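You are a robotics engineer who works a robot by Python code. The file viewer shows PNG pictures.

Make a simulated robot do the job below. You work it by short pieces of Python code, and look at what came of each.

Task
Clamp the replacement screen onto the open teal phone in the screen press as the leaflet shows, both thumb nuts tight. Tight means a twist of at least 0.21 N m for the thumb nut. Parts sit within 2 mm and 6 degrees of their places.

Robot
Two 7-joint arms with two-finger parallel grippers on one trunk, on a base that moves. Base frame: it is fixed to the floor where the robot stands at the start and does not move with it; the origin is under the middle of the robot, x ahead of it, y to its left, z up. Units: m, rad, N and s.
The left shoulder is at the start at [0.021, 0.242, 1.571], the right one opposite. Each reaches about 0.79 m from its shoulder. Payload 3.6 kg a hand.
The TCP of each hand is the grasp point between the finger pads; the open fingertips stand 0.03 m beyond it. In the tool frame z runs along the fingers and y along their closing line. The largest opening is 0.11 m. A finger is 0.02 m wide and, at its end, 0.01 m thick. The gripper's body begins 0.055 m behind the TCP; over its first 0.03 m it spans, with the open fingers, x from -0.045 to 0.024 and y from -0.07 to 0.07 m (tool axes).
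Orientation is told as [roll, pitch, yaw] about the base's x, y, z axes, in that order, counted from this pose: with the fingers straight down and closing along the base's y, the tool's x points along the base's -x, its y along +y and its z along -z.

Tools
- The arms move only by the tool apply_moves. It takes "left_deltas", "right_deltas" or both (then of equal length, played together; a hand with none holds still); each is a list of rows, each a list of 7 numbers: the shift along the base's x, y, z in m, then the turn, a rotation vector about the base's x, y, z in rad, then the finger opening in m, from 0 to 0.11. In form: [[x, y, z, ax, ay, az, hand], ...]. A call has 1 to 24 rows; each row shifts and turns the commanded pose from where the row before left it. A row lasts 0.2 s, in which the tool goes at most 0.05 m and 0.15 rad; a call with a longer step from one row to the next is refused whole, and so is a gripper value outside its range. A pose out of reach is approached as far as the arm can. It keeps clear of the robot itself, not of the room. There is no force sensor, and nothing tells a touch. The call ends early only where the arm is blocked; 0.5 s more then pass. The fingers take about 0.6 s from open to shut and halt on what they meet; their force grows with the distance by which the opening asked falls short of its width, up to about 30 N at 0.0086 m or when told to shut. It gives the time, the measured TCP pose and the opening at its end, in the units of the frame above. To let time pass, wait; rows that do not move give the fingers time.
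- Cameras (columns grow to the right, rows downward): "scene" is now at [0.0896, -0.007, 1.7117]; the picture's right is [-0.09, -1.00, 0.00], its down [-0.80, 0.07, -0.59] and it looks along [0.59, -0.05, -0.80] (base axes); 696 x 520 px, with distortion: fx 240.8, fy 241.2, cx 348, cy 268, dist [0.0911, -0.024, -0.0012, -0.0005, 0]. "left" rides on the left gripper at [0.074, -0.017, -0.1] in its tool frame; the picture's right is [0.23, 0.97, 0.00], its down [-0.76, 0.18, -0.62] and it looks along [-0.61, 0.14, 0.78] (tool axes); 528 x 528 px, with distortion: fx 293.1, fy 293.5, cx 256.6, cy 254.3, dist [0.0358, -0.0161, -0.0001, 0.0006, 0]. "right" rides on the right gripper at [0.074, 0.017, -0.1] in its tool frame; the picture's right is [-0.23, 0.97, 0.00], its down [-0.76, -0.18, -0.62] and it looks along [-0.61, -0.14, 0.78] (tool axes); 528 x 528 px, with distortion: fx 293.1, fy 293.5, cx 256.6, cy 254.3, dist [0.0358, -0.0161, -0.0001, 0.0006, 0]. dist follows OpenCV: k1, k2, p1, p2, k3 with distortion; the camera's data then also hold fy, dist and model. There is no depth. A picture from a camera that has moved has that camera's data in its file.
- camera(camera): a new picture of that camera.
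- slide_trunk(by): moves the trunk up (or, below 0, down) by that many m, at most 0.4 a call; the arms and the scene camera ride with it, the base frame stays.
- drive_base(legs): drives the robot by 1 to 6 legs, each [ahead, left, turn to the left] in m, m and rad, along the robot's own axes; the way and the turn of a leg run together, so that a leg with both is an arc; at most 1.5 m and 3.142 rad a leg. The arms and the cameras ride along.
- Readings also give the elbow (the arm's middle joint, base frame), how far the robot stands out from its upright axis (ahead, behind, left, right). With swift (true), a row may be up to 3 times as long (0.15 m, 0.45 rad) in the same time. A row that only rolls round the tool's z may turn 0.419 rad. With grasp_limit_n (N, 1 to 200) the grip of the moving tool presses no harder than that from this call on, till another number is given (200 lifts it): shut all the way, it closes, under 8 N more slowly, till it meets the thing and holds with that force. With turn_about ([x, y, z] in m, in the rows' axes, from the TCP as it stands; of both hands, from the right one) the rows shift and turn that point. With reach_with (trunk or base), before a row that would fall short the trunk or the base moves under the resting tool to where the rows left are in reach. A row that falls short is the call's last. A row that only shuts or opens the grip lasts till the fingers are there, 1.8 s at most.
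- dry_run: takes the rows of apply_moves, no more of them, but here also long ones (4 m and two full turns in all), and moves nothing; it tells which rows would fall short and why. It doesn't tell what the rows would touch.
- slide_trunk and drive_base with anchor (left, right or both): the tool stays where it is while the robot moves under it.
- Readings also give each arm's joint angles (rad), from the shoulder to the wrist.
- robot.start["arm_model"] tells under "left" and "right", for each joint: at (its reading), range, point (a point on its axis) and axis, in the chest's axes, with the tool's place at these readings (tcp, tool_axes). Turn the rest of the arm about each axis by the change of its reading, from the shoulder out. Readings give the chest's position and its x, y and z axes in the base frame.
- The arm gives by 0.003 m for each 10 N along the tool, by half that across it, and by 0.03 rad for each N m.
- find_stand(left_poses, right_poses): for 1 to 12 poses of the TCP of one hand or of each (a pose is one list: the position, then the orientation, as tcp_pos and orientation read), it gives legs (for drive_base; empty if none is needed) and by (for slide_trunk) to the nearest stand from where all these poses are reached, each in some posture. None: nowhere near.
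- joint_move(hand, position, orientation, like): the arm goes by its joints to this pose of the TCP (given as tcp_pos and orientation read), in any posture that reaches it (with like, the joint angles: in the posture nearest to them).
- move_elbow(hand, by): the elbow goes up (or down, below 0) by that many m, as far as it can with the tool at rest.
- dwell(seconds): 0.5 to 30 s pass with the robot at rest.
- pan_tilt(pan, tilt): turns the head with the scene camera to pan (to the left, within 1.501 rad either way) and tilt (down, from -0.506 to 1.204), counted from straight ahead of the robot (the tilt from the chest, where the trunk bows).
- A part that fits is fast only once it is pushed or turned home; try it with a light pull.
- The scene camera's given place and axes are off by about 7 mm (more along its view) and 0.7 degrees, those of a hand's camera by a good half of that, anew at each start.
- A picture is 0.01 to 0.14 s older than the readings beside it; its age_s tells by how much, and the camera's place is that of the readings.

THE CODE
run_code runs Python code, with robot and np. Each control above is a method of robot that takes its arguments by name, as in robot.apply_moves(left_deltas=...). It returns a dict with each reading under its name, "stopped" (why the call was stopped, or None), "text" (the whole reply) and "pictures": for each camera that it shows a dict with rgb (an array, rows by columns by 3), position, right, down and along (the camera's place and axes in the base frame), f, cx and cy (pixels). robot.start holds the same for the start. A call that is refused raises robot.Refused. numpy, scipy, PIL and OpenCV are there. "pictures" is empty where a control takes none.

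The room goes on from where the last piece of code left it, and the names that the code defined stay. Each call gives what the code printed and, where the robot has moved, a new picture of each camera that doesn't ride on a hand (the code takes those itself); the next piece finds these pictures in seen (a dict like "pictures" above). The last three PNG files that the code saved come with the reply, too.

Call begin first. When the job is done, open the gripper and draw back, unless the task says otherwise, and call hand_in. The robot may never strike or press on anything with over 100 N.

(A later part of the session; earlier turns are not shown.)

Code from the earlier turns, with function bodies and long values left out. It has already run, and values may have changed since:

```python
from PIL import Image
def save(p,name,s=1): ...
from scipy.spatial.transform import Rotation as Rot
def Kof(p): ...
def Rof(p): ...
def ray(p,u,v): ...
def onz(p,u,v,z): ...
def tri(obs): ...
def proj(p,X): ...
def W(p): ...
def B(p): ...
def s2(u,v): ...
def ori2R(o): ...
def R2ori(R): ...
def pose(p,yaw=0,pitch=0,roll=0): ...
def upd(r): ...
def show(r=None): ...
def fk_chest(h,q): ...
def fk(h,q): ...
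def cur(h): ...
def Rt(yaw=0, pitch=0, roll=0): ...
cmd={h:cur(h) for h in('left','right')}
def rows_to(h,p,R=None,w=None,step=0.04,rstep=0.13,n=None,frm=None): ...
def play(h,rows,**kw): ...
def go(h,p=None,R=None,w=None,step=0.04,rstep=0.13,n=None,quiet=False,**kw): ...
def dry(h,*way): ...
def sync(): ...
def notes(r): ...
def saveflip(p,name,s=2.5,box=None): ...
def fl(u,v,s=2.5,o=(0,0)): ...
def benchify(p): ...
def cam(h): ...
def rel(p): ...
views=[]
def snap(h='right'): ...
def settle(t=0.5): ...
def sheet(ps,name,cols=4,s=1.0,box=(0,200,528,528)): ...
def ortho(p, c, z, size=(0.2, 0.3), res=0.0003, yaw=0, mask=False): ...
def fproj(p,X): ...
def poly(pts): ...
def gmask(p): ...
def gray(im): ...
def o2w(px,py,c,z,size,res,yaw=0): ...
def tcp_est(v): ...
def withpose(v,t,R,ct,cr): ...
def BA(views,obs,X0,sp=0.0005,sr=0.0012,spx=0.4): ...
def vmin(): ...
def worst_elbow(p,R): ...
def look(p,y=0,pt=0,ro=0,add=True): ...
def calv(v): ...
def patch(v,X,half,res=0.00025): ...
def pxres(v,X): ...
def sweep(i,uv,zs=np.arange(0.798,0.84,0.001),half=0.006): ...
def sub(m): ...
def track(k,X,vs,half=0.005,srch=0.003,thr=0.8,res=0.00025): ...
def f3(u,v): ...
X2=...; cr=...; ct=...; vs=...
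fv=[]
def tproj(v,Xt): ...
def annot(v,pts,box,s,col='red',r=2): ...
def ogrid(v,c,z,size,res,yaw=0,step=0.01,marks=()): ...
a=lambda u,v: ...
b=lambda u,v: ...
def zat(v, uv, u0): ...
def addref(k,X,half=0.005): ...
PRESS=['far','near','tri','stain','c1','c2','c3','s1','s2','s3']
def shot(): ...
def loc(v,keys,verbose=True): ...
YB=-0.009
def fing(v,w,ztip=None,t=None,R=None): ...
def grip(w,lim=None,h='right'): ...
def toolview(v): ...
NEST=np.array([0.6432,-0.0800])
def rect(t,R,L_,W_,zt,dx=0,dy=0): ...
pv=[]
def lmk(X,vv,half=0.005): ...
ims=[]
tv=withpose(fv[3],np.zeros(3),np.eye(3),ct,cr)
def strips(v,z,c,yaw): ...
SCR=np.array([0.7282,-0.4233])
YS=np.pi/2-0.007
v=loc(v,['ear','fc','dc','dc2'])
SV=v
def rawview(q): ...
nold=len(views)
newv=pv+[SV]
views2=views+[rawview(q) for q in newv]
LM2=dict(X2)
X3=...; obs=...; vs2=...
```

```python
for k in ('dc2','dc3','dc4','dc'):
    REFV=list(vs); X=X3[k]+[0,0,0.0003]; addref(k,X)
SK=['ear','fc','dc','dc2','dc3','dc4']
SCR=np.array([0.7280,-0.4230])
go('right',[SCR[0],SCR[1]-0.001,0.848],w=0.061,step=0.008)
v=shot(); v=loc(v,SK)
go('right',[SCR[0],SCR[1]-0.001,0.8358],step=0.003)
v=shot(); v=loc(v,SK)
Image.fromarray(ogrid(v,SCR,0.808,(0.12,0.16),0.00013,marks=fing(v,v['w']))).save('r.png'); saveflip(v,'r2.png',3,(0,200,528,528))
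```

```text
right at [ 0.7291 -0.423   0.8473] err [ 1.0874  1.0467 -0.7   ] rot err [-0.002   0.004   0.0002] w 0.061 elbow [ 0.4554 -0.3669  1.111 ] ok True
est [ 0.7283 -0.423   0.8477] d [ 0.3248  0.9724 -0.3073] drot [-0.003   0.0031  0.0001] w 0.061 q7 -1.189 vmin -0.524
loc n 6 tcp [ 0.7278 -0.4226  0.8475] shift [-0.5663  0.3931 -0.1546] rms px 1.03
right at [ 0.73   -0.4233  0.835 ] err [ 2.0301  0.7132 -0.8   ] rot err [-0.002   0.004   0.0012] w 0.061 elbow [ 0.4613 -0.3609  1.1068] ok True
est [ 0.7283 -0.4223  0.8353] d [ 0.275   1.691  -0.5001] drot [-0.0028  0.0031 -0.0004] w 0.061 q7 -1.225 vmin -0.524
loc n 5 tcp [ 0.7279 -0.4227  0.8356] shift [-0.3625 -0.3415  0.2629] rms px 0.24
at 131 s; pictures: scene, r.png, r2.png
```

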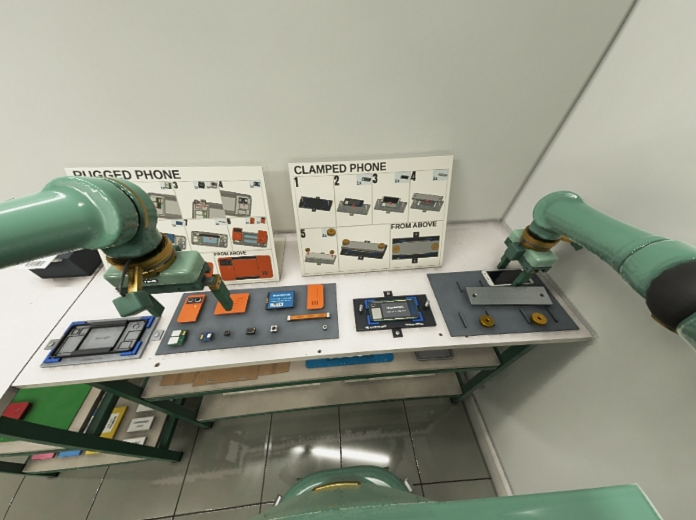

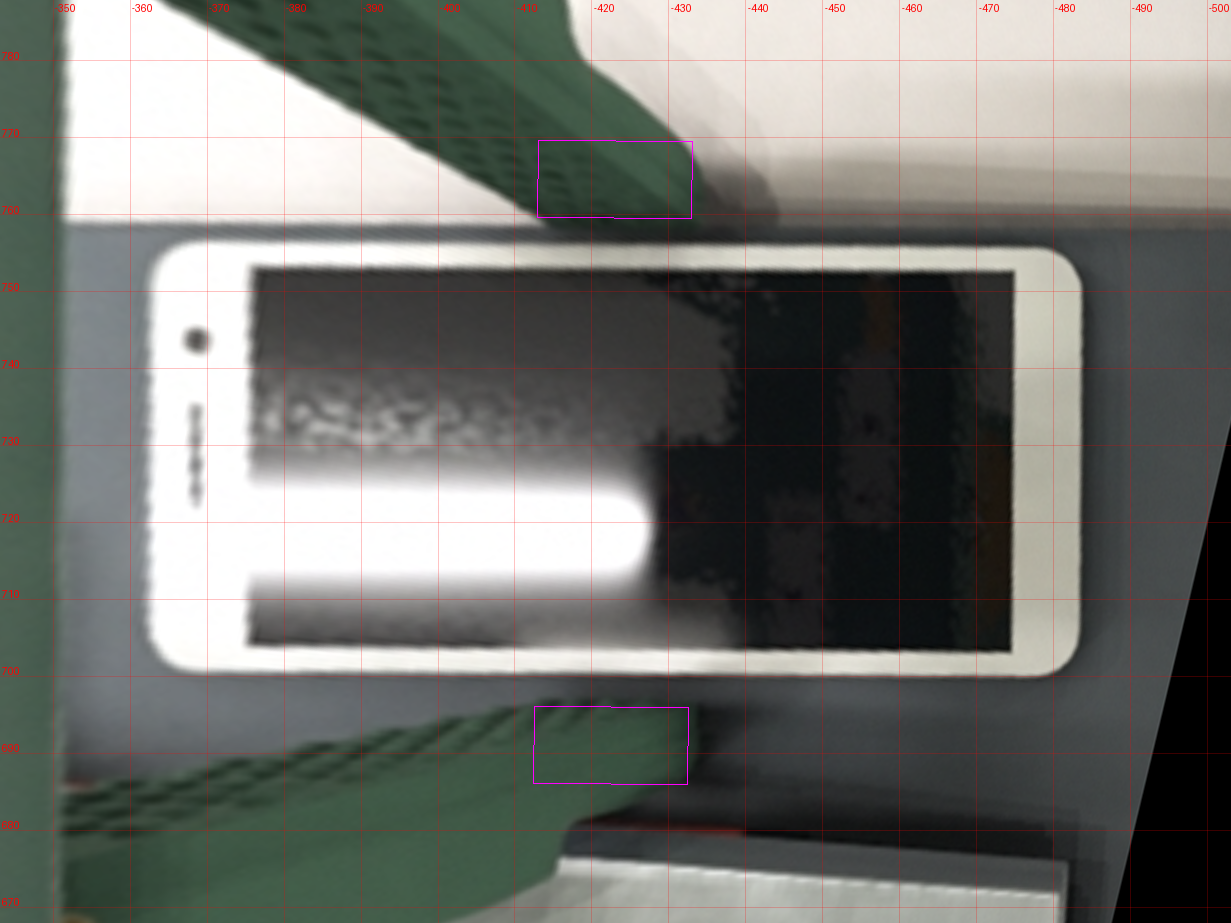

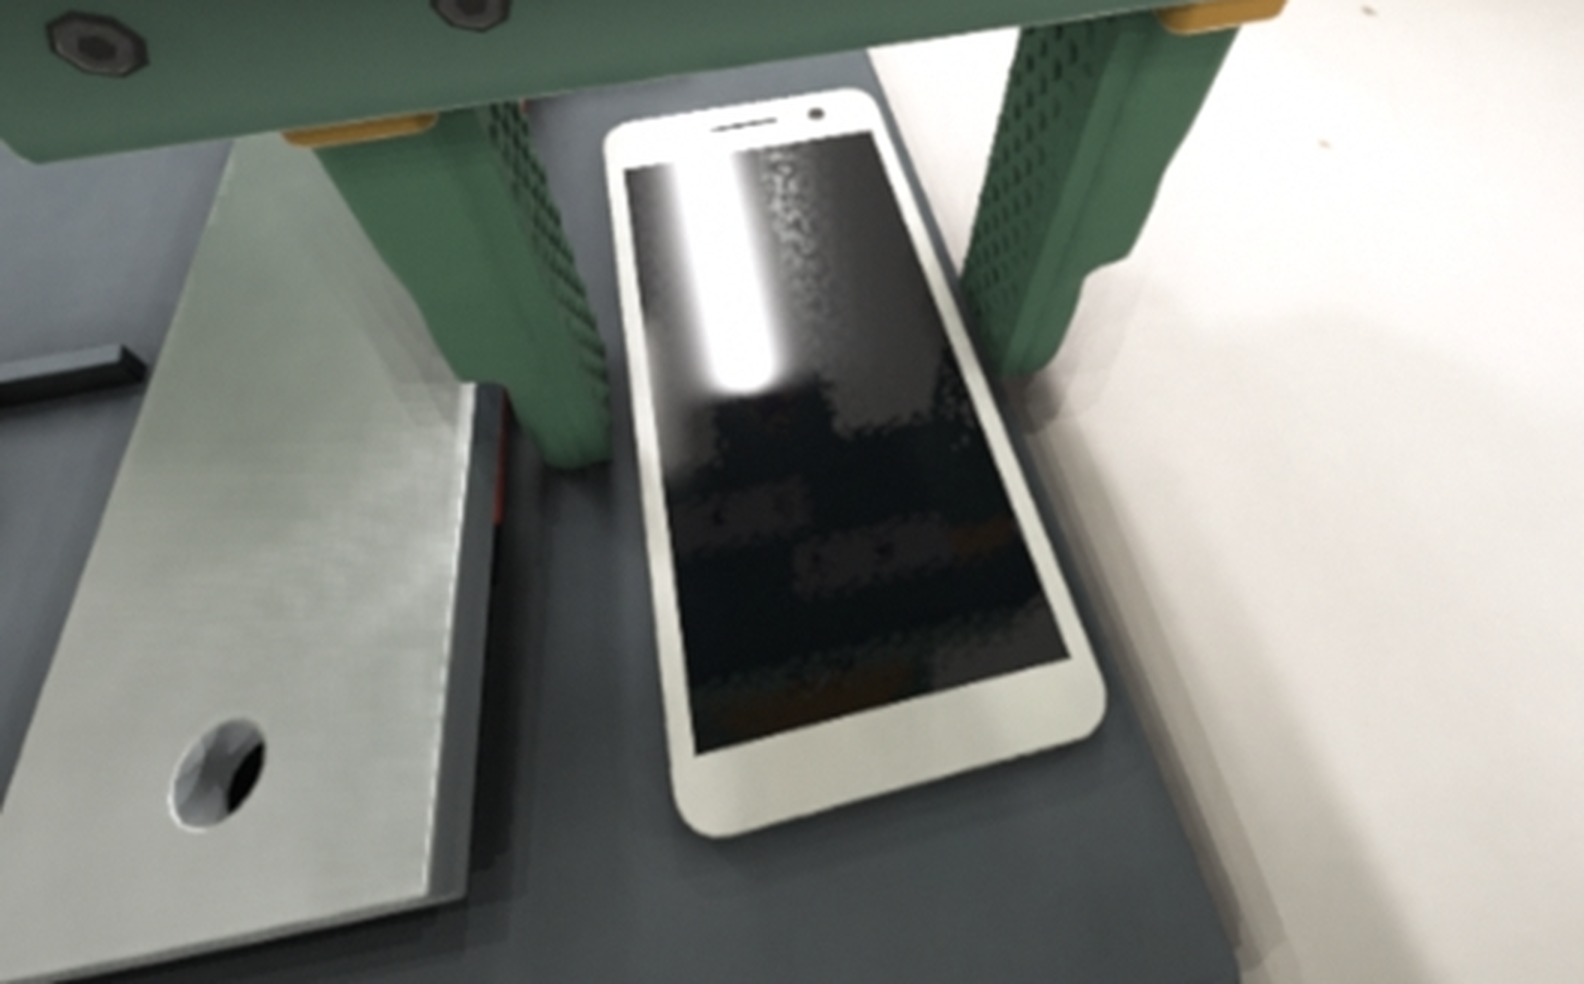

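```python
grip(0.0,12)
v=shot(); v=loc(v,SK); H0=v
go('right',[SCR[0],SCR[1]-0.001,0.842],step=0.002)
v=shot(); H1=v
zs_=0.808-H0['est'][0][2]; print(zs_)
Image.fromarray(np.hstack([ogrid(toolview(g),(0,0),zs_,(0.14,0.09),0.00014) for g in (H0,H1)])).save('r.png'); saveflip(v,'r2.png',3,(0,200,528,528))
```

```text
width 0.0551
est [ 0.7286 -0.4225  0.8357] d [ 0.5993  1.5473 -0.1212] drot [-0.0033  0.0033 -0.0004] w 0.0551 q7 -1.229 vmin -0.524
loc n 5 tcp [ 0.7286 -0.4229  0.8359] shift [-0.0481 -0.4161  0.268 ] rms px 0.71
right at [ 0.7275 -0.4238  0.8415] err [-0.4775  0.2213 -0.5   ] rot err [-0.003   0.004   0.0002] w 0.0551 elbow [ 0.4579 -0.3651  1.1157] ok True
est [ 0.727  -0.4223  0.8413] d [-0.9946  1.6709 -0.6951] drot [-0.0027  0.0029 -0.0003] w 0.0551 q7 -1.215 vmin -0.524
-0.027946778161627273
at 134 s; pictures: scene, r.png, r2.png
```

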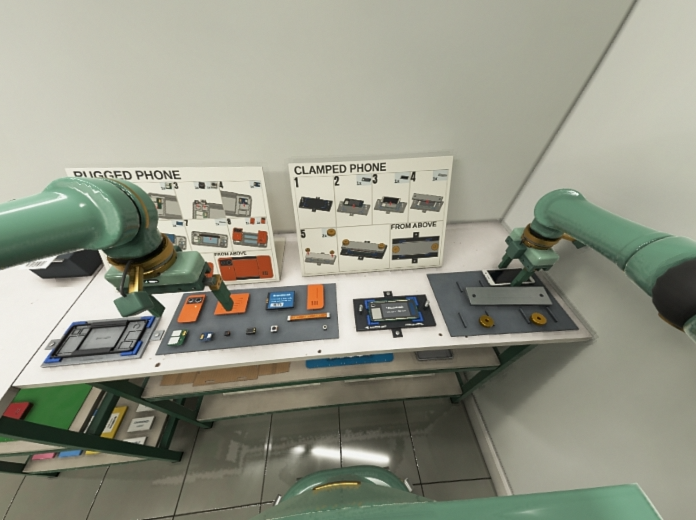

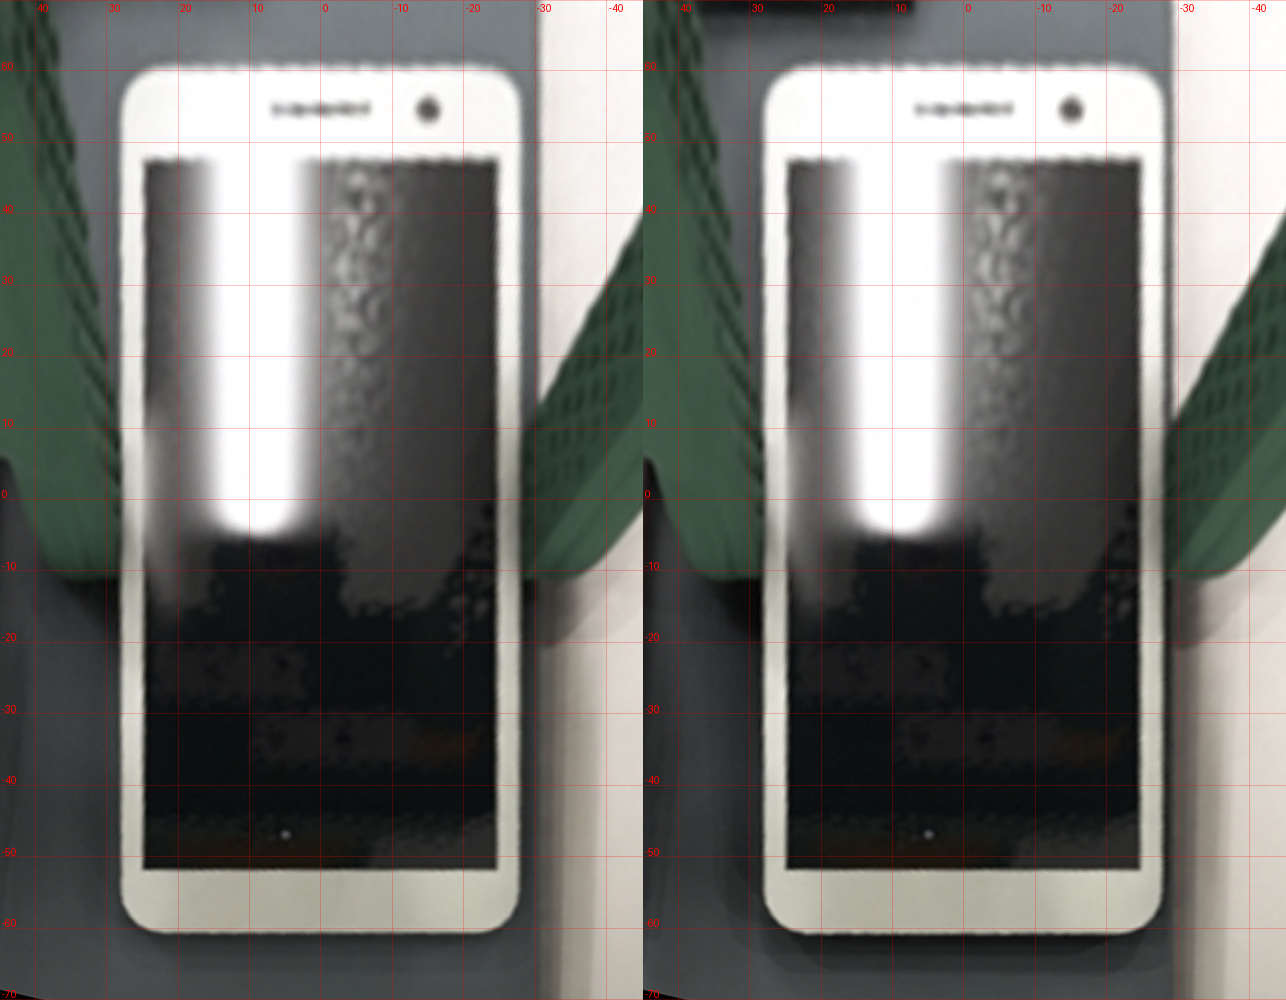

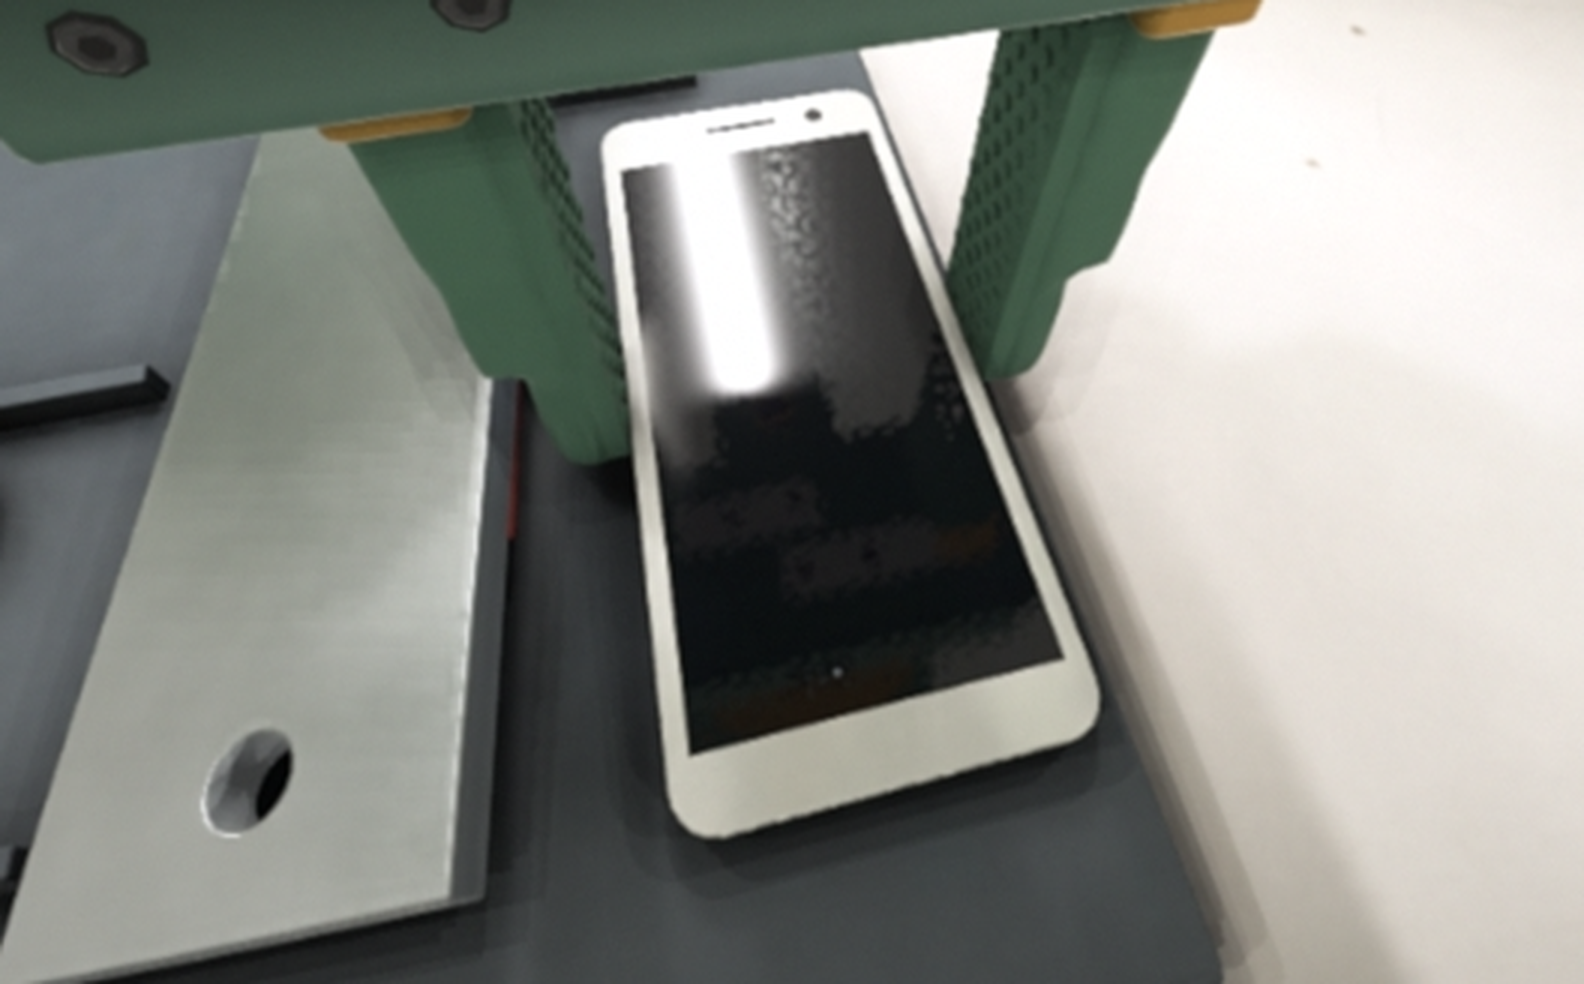

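```python
PH=np.array([0.64345,-0.07975]); YPH=np.pi/2-0.0085
go('right',[SCR[0],SCR[1],0.895],step=0.01,quiet=True)
v=shot()
go('right',[PH[0],PH[1],0.895],Rt(YPH),step=0.016)
go('right',[PH[0],PH[1],0.855],step=0.008)
v=shot(); v=loc(v,PRESS); H2=v
Image.fromarray(np.hstack([ogrid(toolview(g),(0,0),zs_,(0.14,0.09),0.00014) for g in (H1,H2)])).save('r.png')
Image.fromarray(ogrid(v,NEST,0.8167,(0.12,0.18),0.00013,marks=[rect(*v['est'],0.1215,0.0557,0.03)])).save('r2.png')
```

```text
est [ 0.728  -0.4222  0.8947] d [ 0.0172  0.7843 -0.2966] drot [-0.0025  0.0037 -0.0006] w 0.0551 q7 -1.073 vmin -0.523
right at [ 0.6454 -0.0806  0.8963] err [ 1.9034 -0.8829  1.3   ] rot err [-0.003   0.004   0.0017] w 0.0551 elbow [ 0.4909 -0.3229  1.1162] ok True
right at [ 0.6461 -0.0803  0.8544] err [ 2.6692 -0.5173 -0.6   ] rot err [-0.003   0.004   0.0017] w 0.0551 elbow [ 0.4846 -0.3164  1.0912] ok True
est [ 0.6448 -0.0793  0.8552] d [1.3964 0.4514 0.213 ] drot [-0.0036  0.0036  0.0008] w 0.0551 q7 0.042 vmin -0.384
loc n 5 tcp [ 0.6445 -0.0802  0.8548] shift [-0.3475 -0.8672 -0.368 ] rms px 0.3
at 143 s; pictures: scene, r.png, r2.png
```

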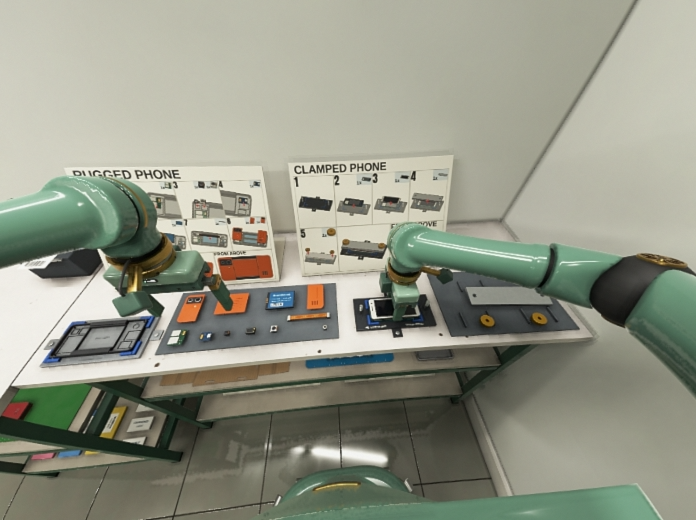

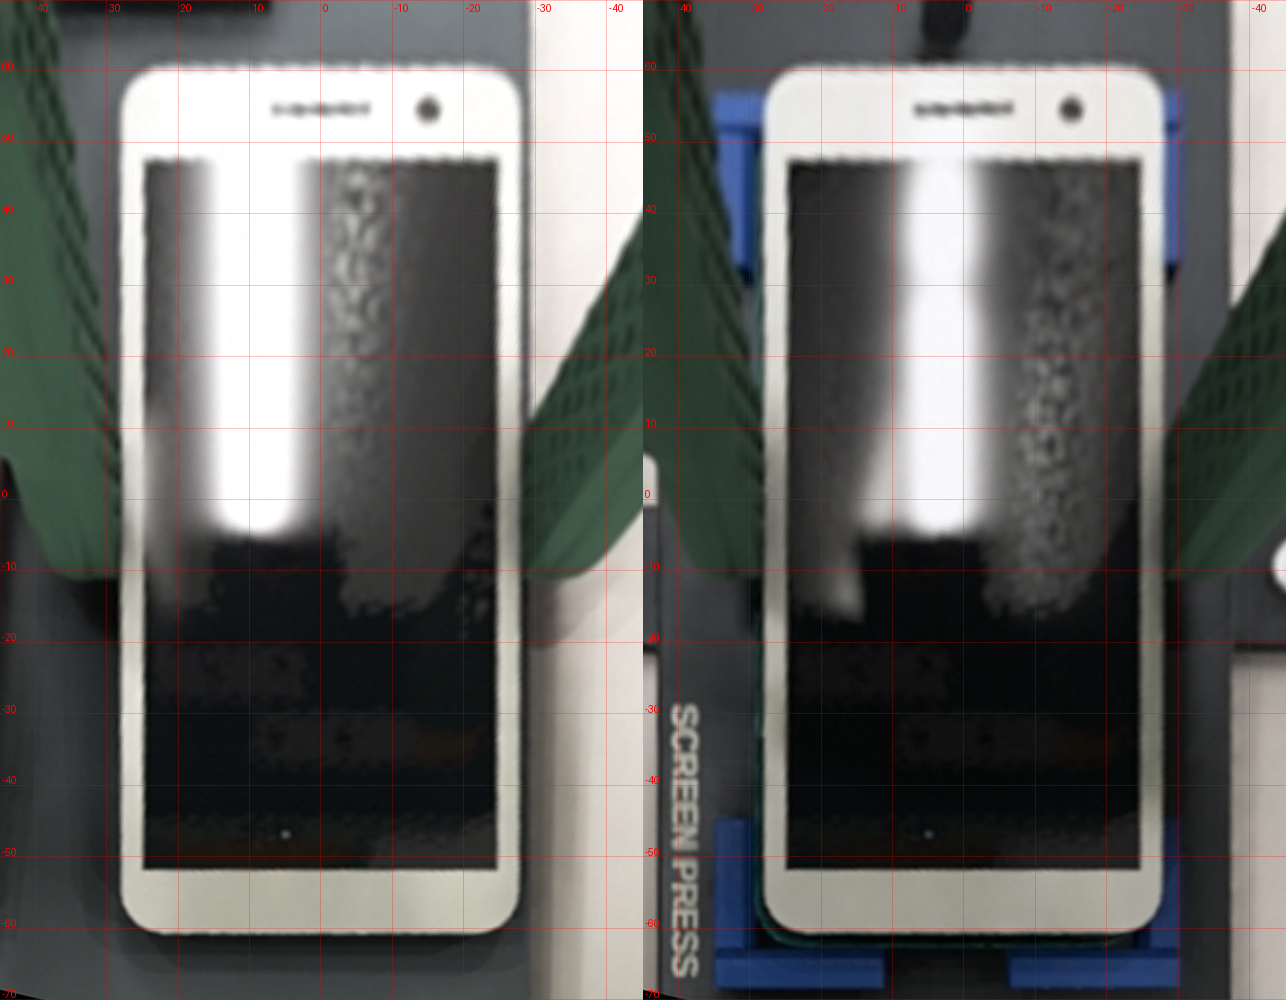

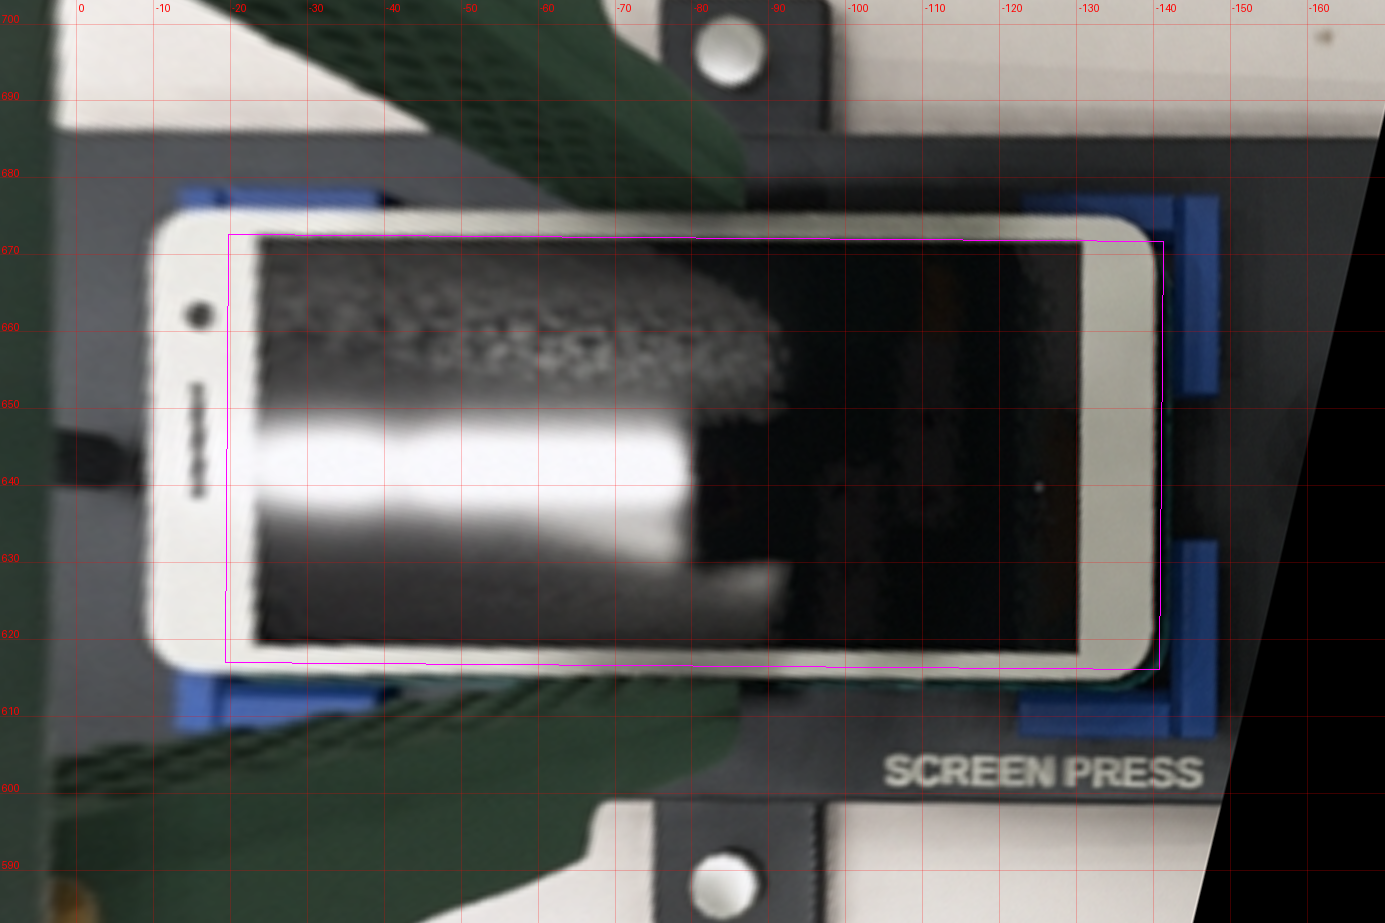

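```python
def tip(v): return v['est'][0]+v['est'][1][:,2]*0.03
def yawof(R): return np.arctan2(-R[1,0],-R[0,0])
def servo(v,xy,z,yaw=None,gain=1.0):
    e=np.array(xy)-tip(v)[:2]; p,R=cmd['right']
    if yaw is not None: R=Rot.from_euler('z',gain*((yaw-yawof(v['est'][1])+np.pi)%(2*np.pi)-np.pi)).as_matrix()@R
    go('right',[p[0]+gain*e[0],p[1]+gain*e[1],z],R,step=0.002,quiet=True)
for z in (0.851,0.8485):
    servo(v,PH,z,YPH)
    v=shot(); v=loc(v,PRESS); print('err mm',(tip(v)[:2]-PH)*1000,'tip z',tip(v)[2],'yaw',yawof(v['est'][1])-YPH)
Image.fromarray(ogrid(v,NEST,0.8167,(0.12,0.18),0.00013,marks=[rect(*v['est'],0.1215,0.0557,0.03)])).save('r2.png')
```

```text
est [ 0.6431 -0.0783  0.8512] d [0.6155 0.9647 0.1756] drot [-0.0031  0.0043  0.0024] w 0.0551 q7 0.044 vmin -0.383
loc n 4 tcp [ 0.6431 -0.0788  0.851 ] shift [-0.0094 -0.497  -0.1488] rms px 0.16
err mm [-0.4583  0.8987] tip z 0.821027237793681 yaw 0.0012750758519055605
est [ 0.644  -0.0795  0.848 ] d [ 1.0348  0.5901 -0.4924] drot [-0.0023  0.004   0.0036] w 0.0551 q7 0.033 vmin -0.383
loc n 4 tcp [ 0.6441 -0.0799  0.8482] shift [ 0.1177 -0.3558  0.21  ] rms px 0.12
err mm [ 0.5581 -0.2101] tip z 0.8182179461157275 yaw 0.0010893353731908917
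at 146 s; pictures: scene, r2.png
```

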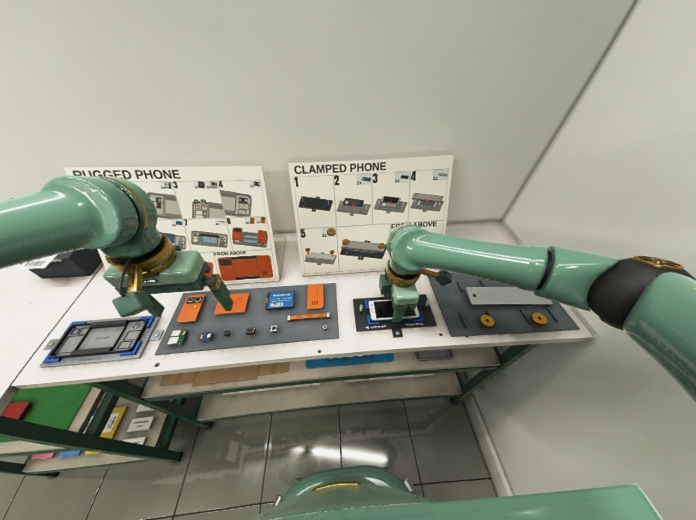

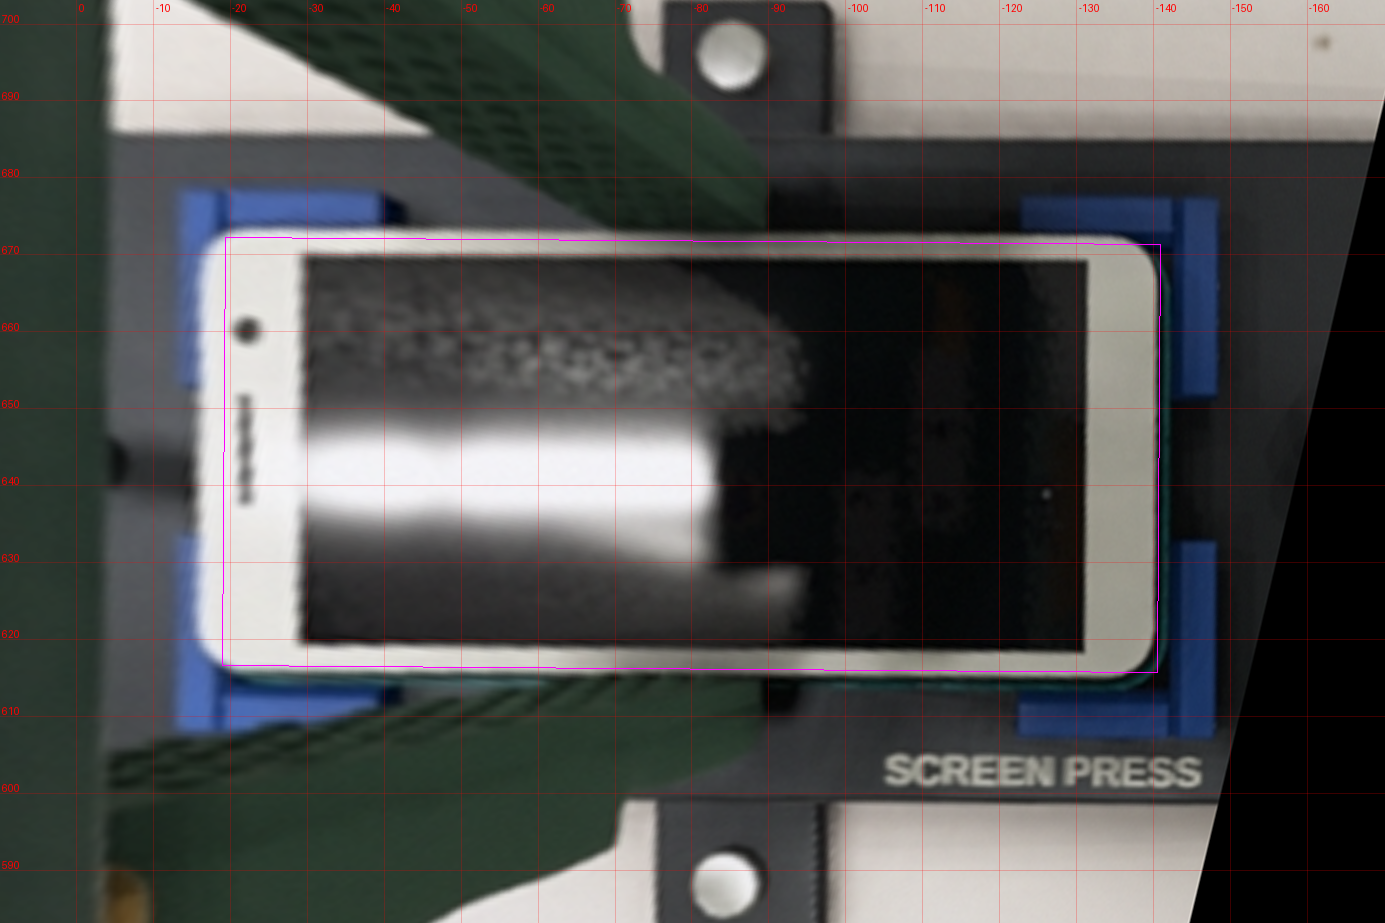

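```python
servo(v,PH,0.8476,None,0.7)
v=shot(); v=loc(v,PRESS); print('err mm',(tip(v)[:2]-PH)*1000,'tip z',tip(v)[2],'yaw',yawof(v['est'][1])-YPH)
Image.fromarray(ogrid(v,NEST,0.8167,(0.12,0.18),0.00013,marks=[rect(*v['est'],0.1215,0.0557,0.03)])).save('r2.png')
```

```text
est [ 0.6427 -0.0794  0.8476] d [0.1337 0.5712 0.0128] drot [-0.0035  0.0042  0.0041] w 0.0551 q7 0.033 vmin -0.383
loc n 4 tcp [ 0.6436 -0.0797  0.8476] shift [ 0.8356 -0.2945 -0.0004] rms px 0.12
err mm [-0.02   -0.0555] tip z 0.817612861215446 yaw 0.001493905991306832
at 147 s; pictures: scene, r2.png
```

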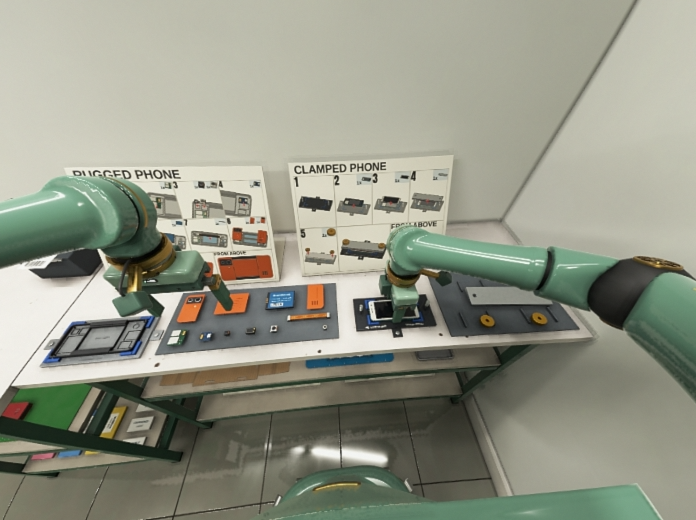

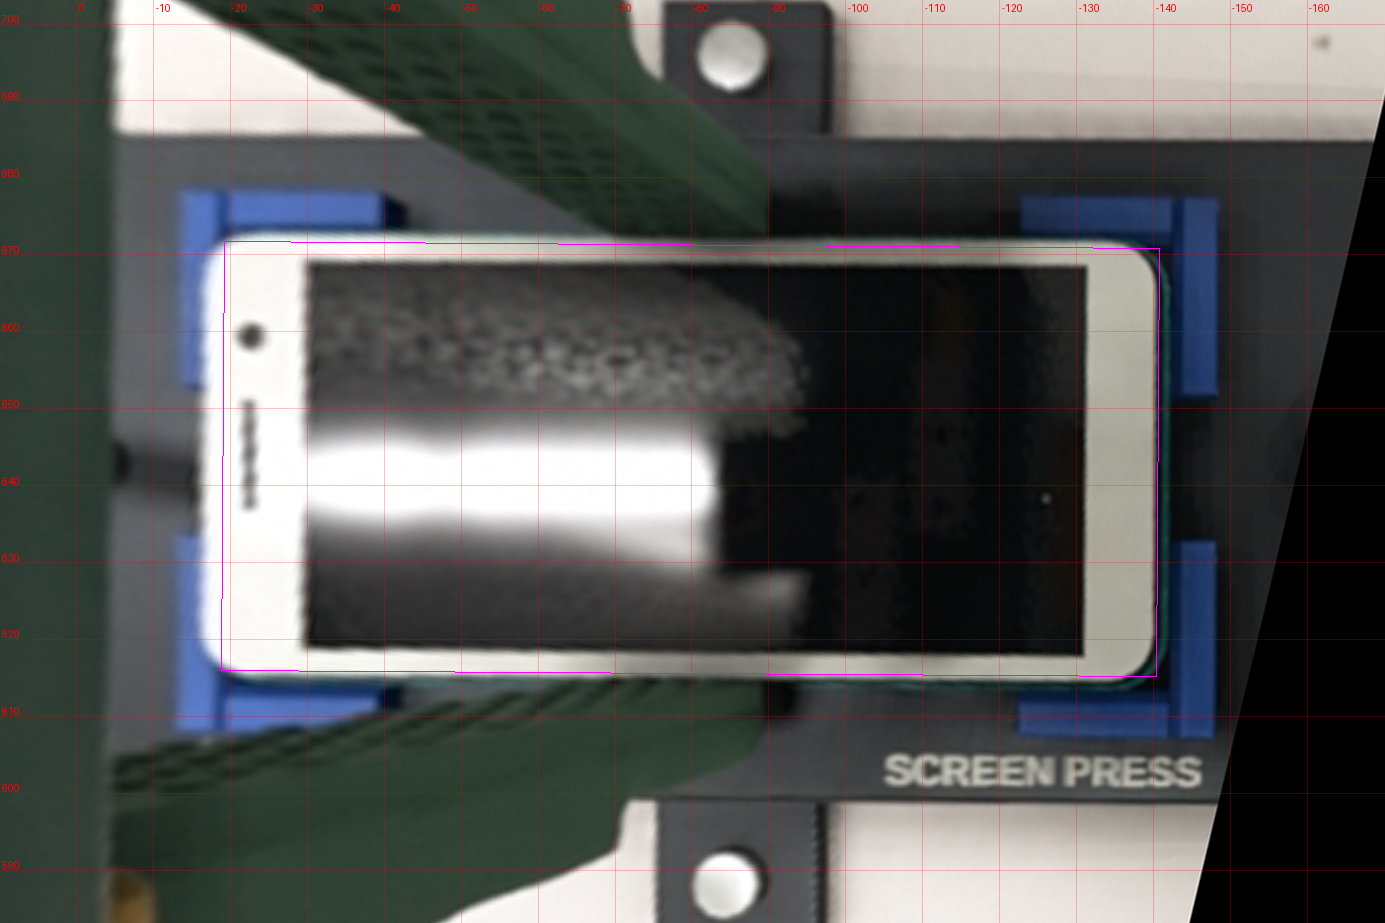

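```python
p,R=cmd['right']
go('right',[p[0],p[1],0.8461],step=0.0008,quiet=True)
v=shot(); v=loc(v,PRESS); print('err mm',(tip(v)[:2]-PH)*1000,'tip z',tip(v)[2],'yaw',yawof(v['est'][1])-YPH)
Image.fromarray(ogrid(v,NEST,0.8167,(0.12,0.18),0.00013,marks=[rect(*v['est'],0.1215,0.0557,0.03)])).save('r2.png')
Image.fromarray(np.hstack([ogrid(toolview(g),(0,0),zs_,(0.14,0.09),0.00014) for g in (H2,v)])).save('r.png')
```

```text
est [ 0.644  -0.0795  0.8478] d [1.4351 0.4819 1.7341] drot [-0.0021  0.0021  0.0047] w 0.0551 q7 0.03 vmin -0.382
loc n 4 tcp [ 0.644  -0.0796  0.847 ] shift [-0.0073 -0.1516 -0.8516] rms px 0.16
err mm [0.4975 0.0405] tip z 0.8169825980685433 yaw 0.0020890875848094126
at 148 s; pictures: scene, r2.png, r.png
```

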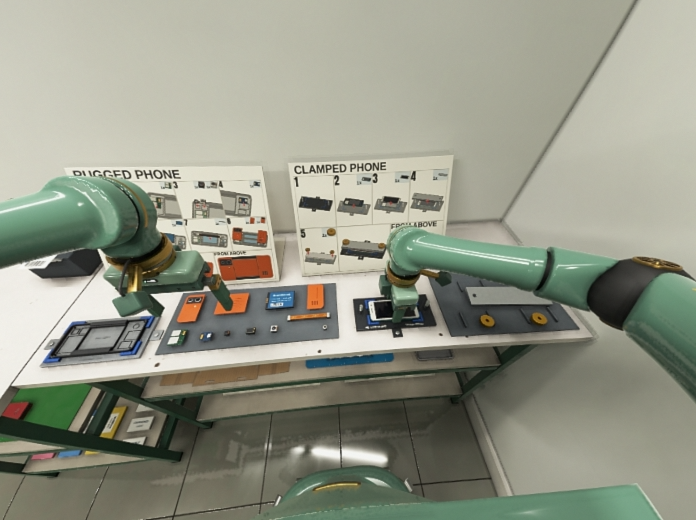

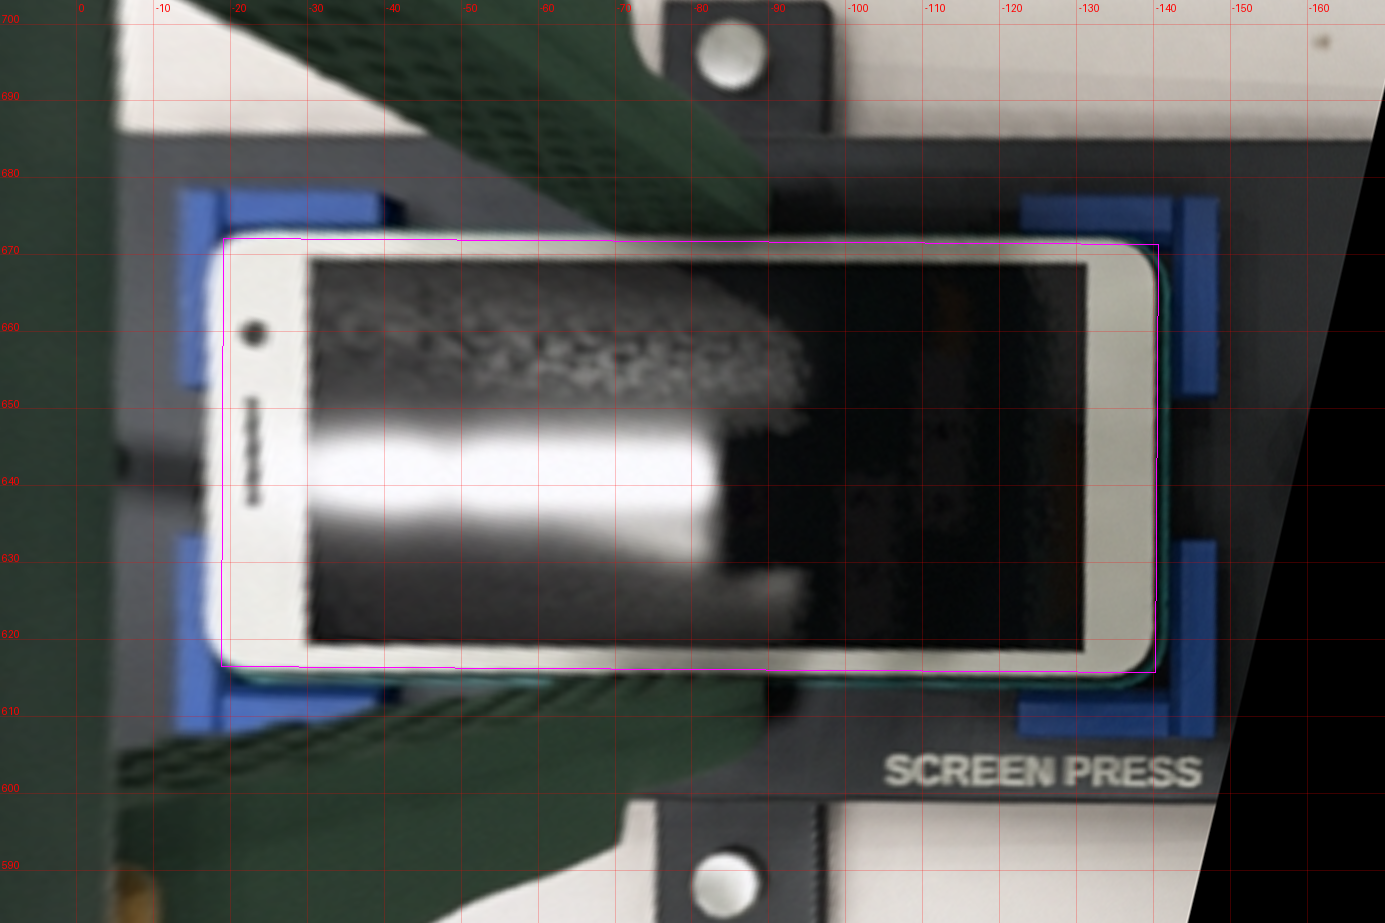

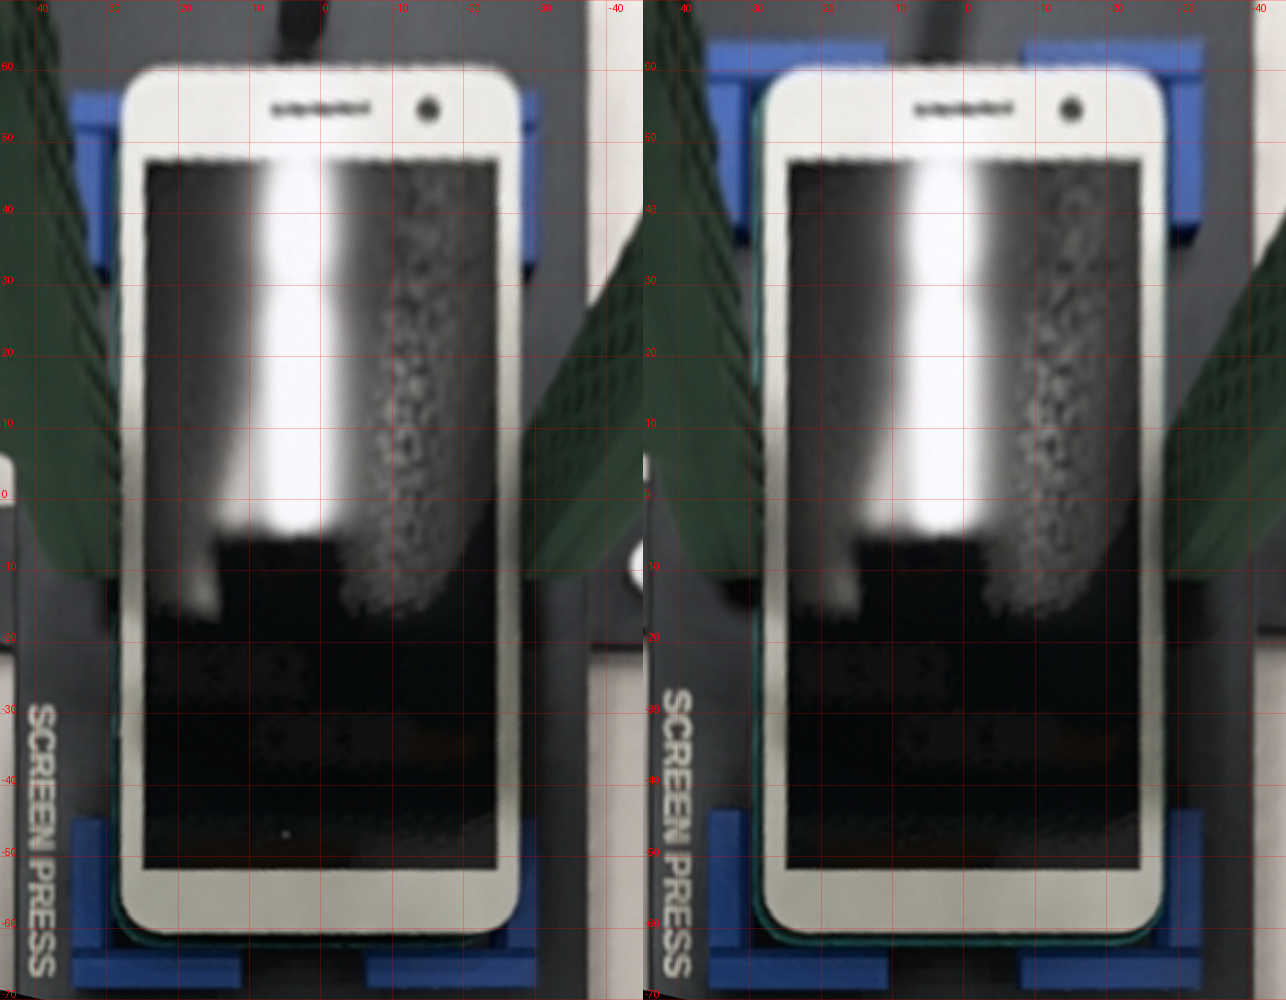

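```python
servo(v,PH,0.8461,None,1.0)
v=shot(); v=loc(v,PRESS); print('err mm',(tip(v)[:2]-PH)*1000,'tip z',tip(v)[2],'yaw',yawof(v['est'][1])-YPH)
Image.fromarray(ogrid(v,NEST,0.8167,(0.12,0.18),0.00013,marks=[rect(*v['est'],0.1215,0.0557,0.03)])).save('r2.png')
```

```text
est [ 0.6437 -0.0794  0.8478] d [1.6131 0.6074 1.6963] drot [-0.0021  0.0008  0.0045] w 0.0551 q7 0.031 vmin -0.382
loc n 4 tcp [ 0.6436 -0.0795  0.847 ] shift [-0.0553 -0.1337 -0.7834] rms px 0.17
err mm [0.1682 0.1439] tip z 0.8170129990215736 yaw 0.0017911965053740708
at 149 s; pictures: scene, r2.png
```

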